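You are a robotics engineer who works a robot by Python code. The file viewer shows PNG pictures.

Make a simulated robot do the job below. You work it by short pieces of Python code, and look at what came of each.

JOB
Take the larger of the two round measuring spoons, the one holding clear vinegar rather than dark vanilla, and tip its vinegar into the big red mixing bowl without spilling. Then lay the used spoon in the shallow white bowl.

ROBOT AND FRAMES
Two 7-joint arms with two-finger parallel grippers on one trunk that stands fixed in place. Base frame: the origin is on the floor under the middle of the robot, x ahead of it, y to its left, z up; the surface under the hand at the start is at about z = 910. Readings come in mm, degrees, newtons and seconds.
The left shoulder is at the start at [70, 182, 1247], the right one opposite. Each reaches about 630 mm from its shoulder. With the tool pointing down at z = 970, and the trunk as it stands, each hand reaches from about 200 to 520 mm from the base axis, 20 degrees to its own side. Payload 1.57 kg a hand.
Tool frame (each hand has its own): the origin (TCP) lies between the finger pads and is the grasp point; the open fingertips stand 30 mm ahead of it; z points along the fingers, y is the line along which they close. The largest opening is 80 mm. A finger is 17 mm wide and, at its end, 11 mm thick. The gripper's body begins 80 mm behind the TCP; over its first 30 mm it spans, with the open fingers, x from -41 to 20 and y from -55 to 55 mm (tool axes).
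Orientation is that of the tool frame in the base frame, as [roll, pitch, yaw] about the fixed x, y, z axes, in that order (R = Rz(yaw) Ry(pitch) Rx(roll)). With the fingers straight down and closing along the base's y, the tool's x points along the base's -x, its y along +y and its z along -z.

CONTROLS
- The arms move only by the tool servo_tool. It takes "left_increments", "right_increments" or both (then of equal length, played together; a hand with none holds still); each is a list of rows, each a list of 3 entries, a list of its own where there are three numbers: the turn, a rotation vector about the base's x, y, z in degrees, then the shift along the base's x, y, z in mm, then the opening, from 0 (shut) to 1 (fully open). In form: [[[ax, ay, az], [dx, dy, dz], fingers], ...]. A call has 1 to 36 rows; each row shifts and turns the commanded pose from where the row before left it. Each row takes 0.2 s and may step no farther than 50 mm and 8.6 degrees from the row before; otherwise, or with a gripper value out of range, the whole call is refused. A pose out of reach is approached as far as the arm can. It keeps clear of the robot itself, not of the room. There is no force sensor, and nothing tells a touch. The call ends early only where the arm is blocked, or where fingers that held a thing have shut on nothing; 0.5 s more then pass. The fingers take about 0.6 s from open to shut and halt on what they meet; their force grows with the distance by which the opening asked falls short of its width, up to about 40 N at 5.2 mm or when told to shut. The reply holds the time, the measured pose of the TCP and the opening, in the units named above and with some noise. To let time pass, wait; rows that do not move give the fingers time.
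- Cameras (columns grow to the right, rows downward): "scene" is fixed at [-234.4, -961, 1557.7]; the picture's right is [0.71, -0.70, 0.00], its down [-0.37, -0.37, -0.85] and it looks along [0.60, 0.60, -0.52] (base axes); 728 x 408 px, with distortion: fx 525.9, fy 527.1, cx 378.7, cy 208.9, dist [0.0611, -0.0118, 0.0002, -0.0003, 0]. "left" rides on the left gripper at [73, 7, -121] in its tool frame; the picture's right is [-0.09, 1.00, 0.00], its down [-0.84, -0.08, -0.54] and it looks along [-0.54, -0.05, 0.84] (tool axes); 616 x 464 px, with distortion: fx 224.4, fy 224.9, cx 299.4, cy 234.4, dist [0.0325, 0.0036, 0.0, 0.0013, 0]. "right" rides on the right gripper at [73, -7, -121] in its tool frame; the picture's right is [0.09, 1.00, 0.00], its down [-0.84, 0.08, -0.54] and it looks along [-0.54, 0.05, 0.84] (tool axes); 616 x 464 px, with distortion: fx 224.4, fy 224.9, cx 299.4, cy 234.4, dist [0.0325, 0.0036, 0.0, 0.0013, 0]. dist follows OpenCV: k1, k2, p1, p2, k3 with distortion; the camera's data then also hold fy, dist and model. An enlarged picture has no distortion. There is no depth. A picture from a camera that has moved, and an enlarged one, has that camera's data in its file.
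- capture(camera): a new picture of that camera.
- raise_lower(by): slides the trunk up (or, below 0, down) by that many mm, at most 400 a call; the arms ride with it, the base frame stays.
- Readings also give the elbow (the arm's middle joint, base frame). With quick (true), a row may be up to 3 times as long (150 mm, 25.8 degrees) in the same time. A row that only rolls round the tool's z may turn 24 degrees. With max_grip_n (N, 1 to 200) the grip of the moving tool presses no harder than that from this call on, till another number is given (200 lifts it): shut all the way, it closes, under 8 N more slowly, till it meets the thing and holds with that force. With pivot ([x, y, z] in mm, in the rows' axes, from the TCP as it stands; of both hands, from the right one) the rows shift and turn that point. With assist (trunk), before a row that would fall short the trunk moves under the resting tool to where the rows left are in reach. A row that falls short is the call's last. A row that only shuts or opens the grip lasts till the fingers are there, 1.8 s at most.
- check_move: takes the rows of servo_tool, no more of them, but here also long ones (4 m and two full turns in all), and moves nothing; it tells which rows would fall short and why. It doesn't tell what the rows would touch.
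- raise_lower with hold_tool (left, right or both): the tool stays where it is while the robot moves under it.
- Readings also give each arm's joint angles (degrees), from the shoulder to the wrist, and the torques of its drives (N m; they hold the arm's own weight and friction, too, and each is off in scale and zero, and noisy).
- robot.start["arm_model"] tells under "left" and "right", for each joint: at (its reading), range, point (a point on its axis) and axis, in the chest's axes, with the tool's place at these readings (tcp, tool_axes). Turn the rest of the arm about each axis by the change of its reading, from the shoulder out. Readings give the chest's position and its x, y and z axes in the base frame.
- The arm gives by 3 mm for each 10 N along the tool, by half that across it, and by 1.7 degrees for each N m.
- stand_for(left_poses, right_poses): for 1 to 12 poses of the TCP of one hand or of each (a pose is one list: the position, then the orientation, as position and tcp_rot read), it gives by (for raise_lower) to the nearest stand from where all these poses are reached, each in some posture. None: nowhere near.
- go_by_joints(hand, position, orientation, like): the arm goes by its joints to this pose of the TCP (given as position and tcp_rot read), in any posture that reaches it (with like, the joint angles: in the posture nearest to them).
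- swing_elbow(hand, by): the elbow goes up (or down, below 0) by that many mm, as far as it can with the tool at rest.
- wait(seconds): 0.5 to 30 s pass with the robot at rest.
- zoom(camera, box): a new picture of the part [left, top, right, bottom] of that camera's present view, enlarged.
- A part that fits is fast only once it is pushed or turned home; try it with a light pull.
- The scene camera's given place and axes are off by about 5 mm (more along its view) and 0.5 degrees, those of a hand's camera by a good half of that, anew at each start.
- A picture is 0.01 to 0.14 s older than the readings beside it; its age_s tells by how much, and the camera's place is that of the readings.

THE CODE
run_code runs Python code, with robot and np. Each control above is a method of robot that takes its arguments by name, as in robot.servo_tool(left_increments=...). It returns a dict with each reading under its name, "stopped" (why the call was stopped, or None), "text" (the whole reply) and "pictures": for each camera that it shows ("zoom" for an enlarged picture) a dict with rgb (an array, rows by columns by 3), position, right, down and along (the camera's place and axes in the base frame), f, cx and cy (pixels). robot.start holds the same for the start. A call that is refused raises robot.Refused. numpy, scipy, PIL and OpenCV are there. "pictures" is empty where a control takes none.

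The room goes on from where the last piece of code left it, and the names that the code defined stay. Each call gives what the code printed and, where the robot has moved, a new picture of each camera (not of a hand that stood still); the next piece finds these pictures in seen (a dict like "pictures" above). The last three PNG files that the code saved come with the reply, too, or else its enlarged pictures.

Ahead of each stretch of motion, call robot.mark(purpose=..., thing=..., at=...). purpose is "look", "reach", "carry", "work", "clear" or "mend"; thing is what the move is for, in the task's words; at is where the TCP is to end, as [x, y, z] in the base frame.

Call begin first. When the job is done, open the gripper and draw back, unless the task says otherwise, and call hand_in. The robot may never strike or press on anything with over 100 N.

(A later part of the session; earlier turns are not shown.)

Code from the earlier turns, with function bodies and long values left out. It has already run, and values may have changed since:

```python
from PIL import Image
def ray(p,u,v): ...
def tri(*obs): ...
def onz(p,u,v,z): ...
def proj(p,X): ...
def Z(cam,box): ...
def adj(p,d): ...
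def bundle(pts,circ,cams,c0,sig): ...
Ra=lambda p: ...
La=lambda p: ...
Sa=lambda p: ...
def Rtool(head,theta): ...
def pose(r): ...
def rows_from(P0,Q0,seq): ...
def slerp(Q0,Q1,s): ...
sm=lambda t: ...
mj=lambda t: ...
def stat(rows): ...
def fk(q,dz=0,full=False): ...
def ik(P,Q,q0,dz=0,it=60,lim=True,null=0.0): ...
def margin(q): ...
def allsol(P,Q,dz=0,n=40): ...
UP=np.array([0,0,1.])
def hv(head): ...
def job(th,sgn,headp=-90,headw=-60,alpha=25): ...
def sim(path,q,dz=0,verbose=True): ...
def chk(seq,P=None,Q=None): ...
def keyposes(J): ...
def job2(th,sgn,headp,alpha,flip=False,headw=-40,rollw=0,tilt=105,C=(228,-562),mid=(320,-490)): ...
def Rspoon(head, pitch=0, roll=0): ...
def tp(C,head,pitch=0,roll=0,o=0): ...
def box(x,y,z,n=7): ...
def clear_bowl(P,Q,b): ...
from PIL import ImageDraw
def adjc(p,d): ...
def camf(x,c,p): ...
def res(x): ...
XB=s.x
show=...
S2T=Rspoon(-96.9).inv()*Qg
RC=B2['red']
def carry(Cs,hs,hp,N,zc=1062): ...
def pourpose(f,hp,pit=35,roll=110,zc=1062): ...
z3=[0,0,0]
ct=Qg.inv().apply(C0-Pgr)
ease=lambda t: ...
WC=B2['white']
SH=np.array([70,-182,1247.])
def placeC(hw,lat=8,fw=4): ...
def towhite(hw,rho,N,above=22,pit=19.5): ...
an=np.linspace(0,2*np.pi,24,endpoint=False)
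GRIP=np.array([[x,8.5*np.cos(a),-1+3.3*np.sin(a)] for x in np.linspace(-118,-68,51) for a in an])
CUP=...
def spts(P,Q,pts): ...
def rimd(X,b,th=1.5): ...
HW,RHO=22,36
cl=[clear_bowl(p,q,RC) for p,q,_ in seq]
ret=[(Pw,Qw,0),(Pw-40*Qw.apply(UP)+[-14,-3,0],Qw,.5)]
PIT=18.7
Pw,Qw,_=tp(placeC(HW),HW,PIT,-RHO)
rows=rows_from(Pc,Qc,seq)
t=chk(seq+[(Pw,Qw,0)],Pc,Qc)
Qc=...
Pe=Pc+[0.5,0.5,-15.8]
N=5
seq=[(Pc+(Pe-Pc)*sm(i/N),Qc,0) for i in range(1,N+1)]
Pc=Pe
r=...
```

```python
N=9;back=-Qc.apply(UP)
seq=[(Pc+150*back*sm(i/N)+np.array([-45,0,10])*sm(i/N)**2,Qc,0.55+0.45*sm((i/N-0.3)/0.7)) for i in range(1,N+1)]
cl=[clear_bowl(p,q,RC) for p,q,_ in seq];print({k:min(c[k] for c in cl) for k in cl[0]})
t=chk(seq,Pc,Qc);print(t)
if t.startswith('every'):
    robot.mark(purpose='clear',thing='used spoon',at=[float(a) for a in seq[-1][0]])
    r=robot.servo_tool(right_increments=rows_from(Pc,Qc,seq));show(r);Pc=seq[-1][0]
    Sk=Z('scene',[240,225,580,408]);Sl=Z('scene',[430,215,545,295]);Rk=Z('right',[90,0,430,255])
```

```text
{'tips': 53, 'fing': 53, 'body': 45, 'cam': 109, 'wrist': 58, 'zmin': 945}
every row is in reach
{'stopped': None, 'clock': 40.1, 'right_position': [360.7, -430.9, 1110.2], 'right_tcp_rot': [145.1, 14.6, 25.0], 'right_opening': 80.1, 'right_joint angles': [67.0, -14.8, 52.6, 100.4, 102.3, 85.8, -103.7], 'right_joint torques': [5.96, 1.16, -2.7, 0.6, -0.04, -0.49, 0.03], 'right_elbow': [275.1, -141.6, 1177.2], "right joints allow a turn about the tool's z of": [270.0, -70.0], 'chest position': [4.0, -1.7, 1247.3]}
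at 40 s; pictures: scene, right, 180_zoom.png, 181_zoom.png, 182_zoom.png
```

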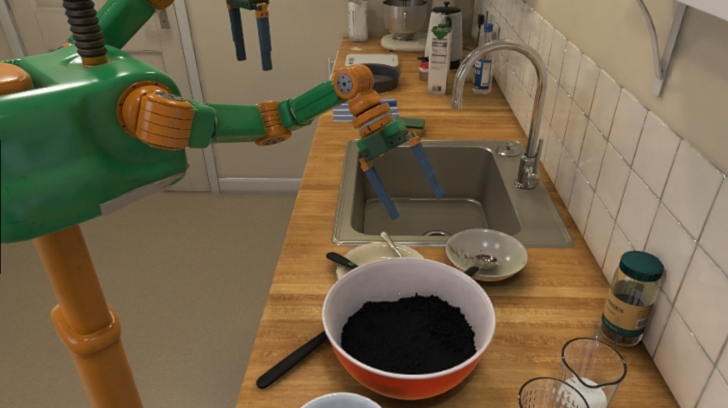

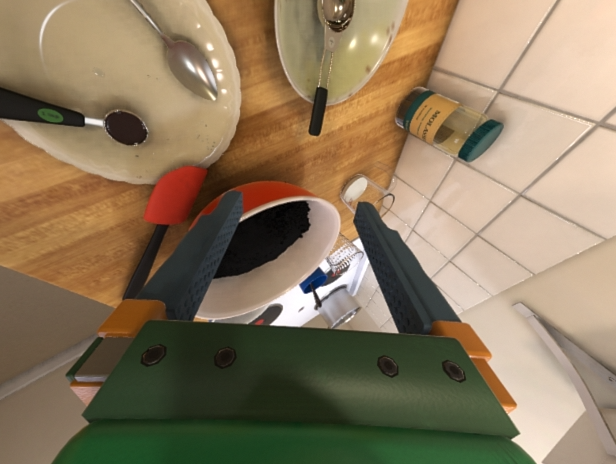

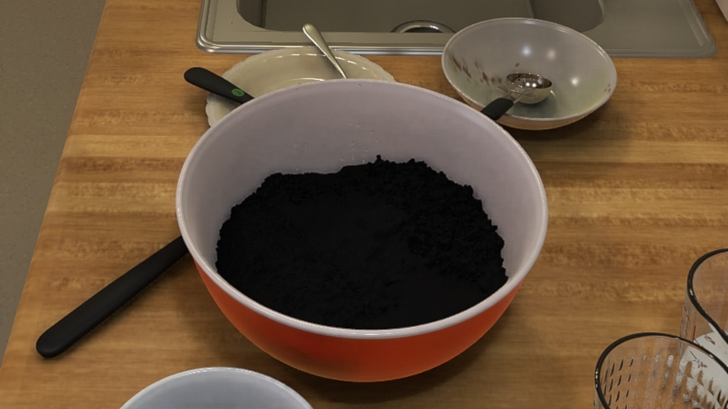

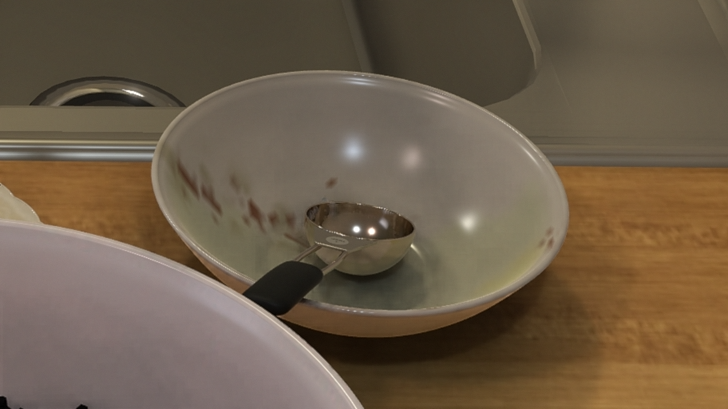

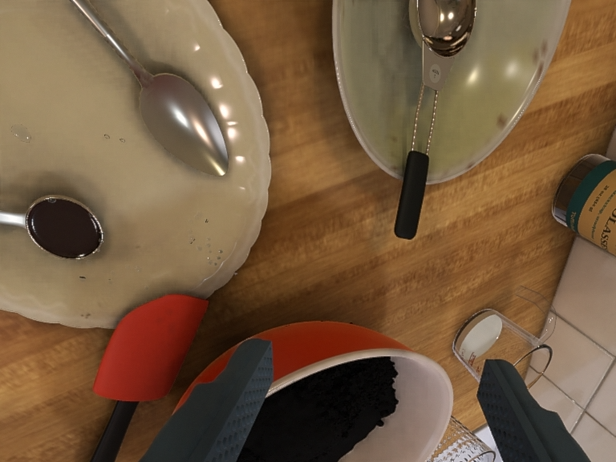

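Request:
hand_in()

```text
Handed in.
```

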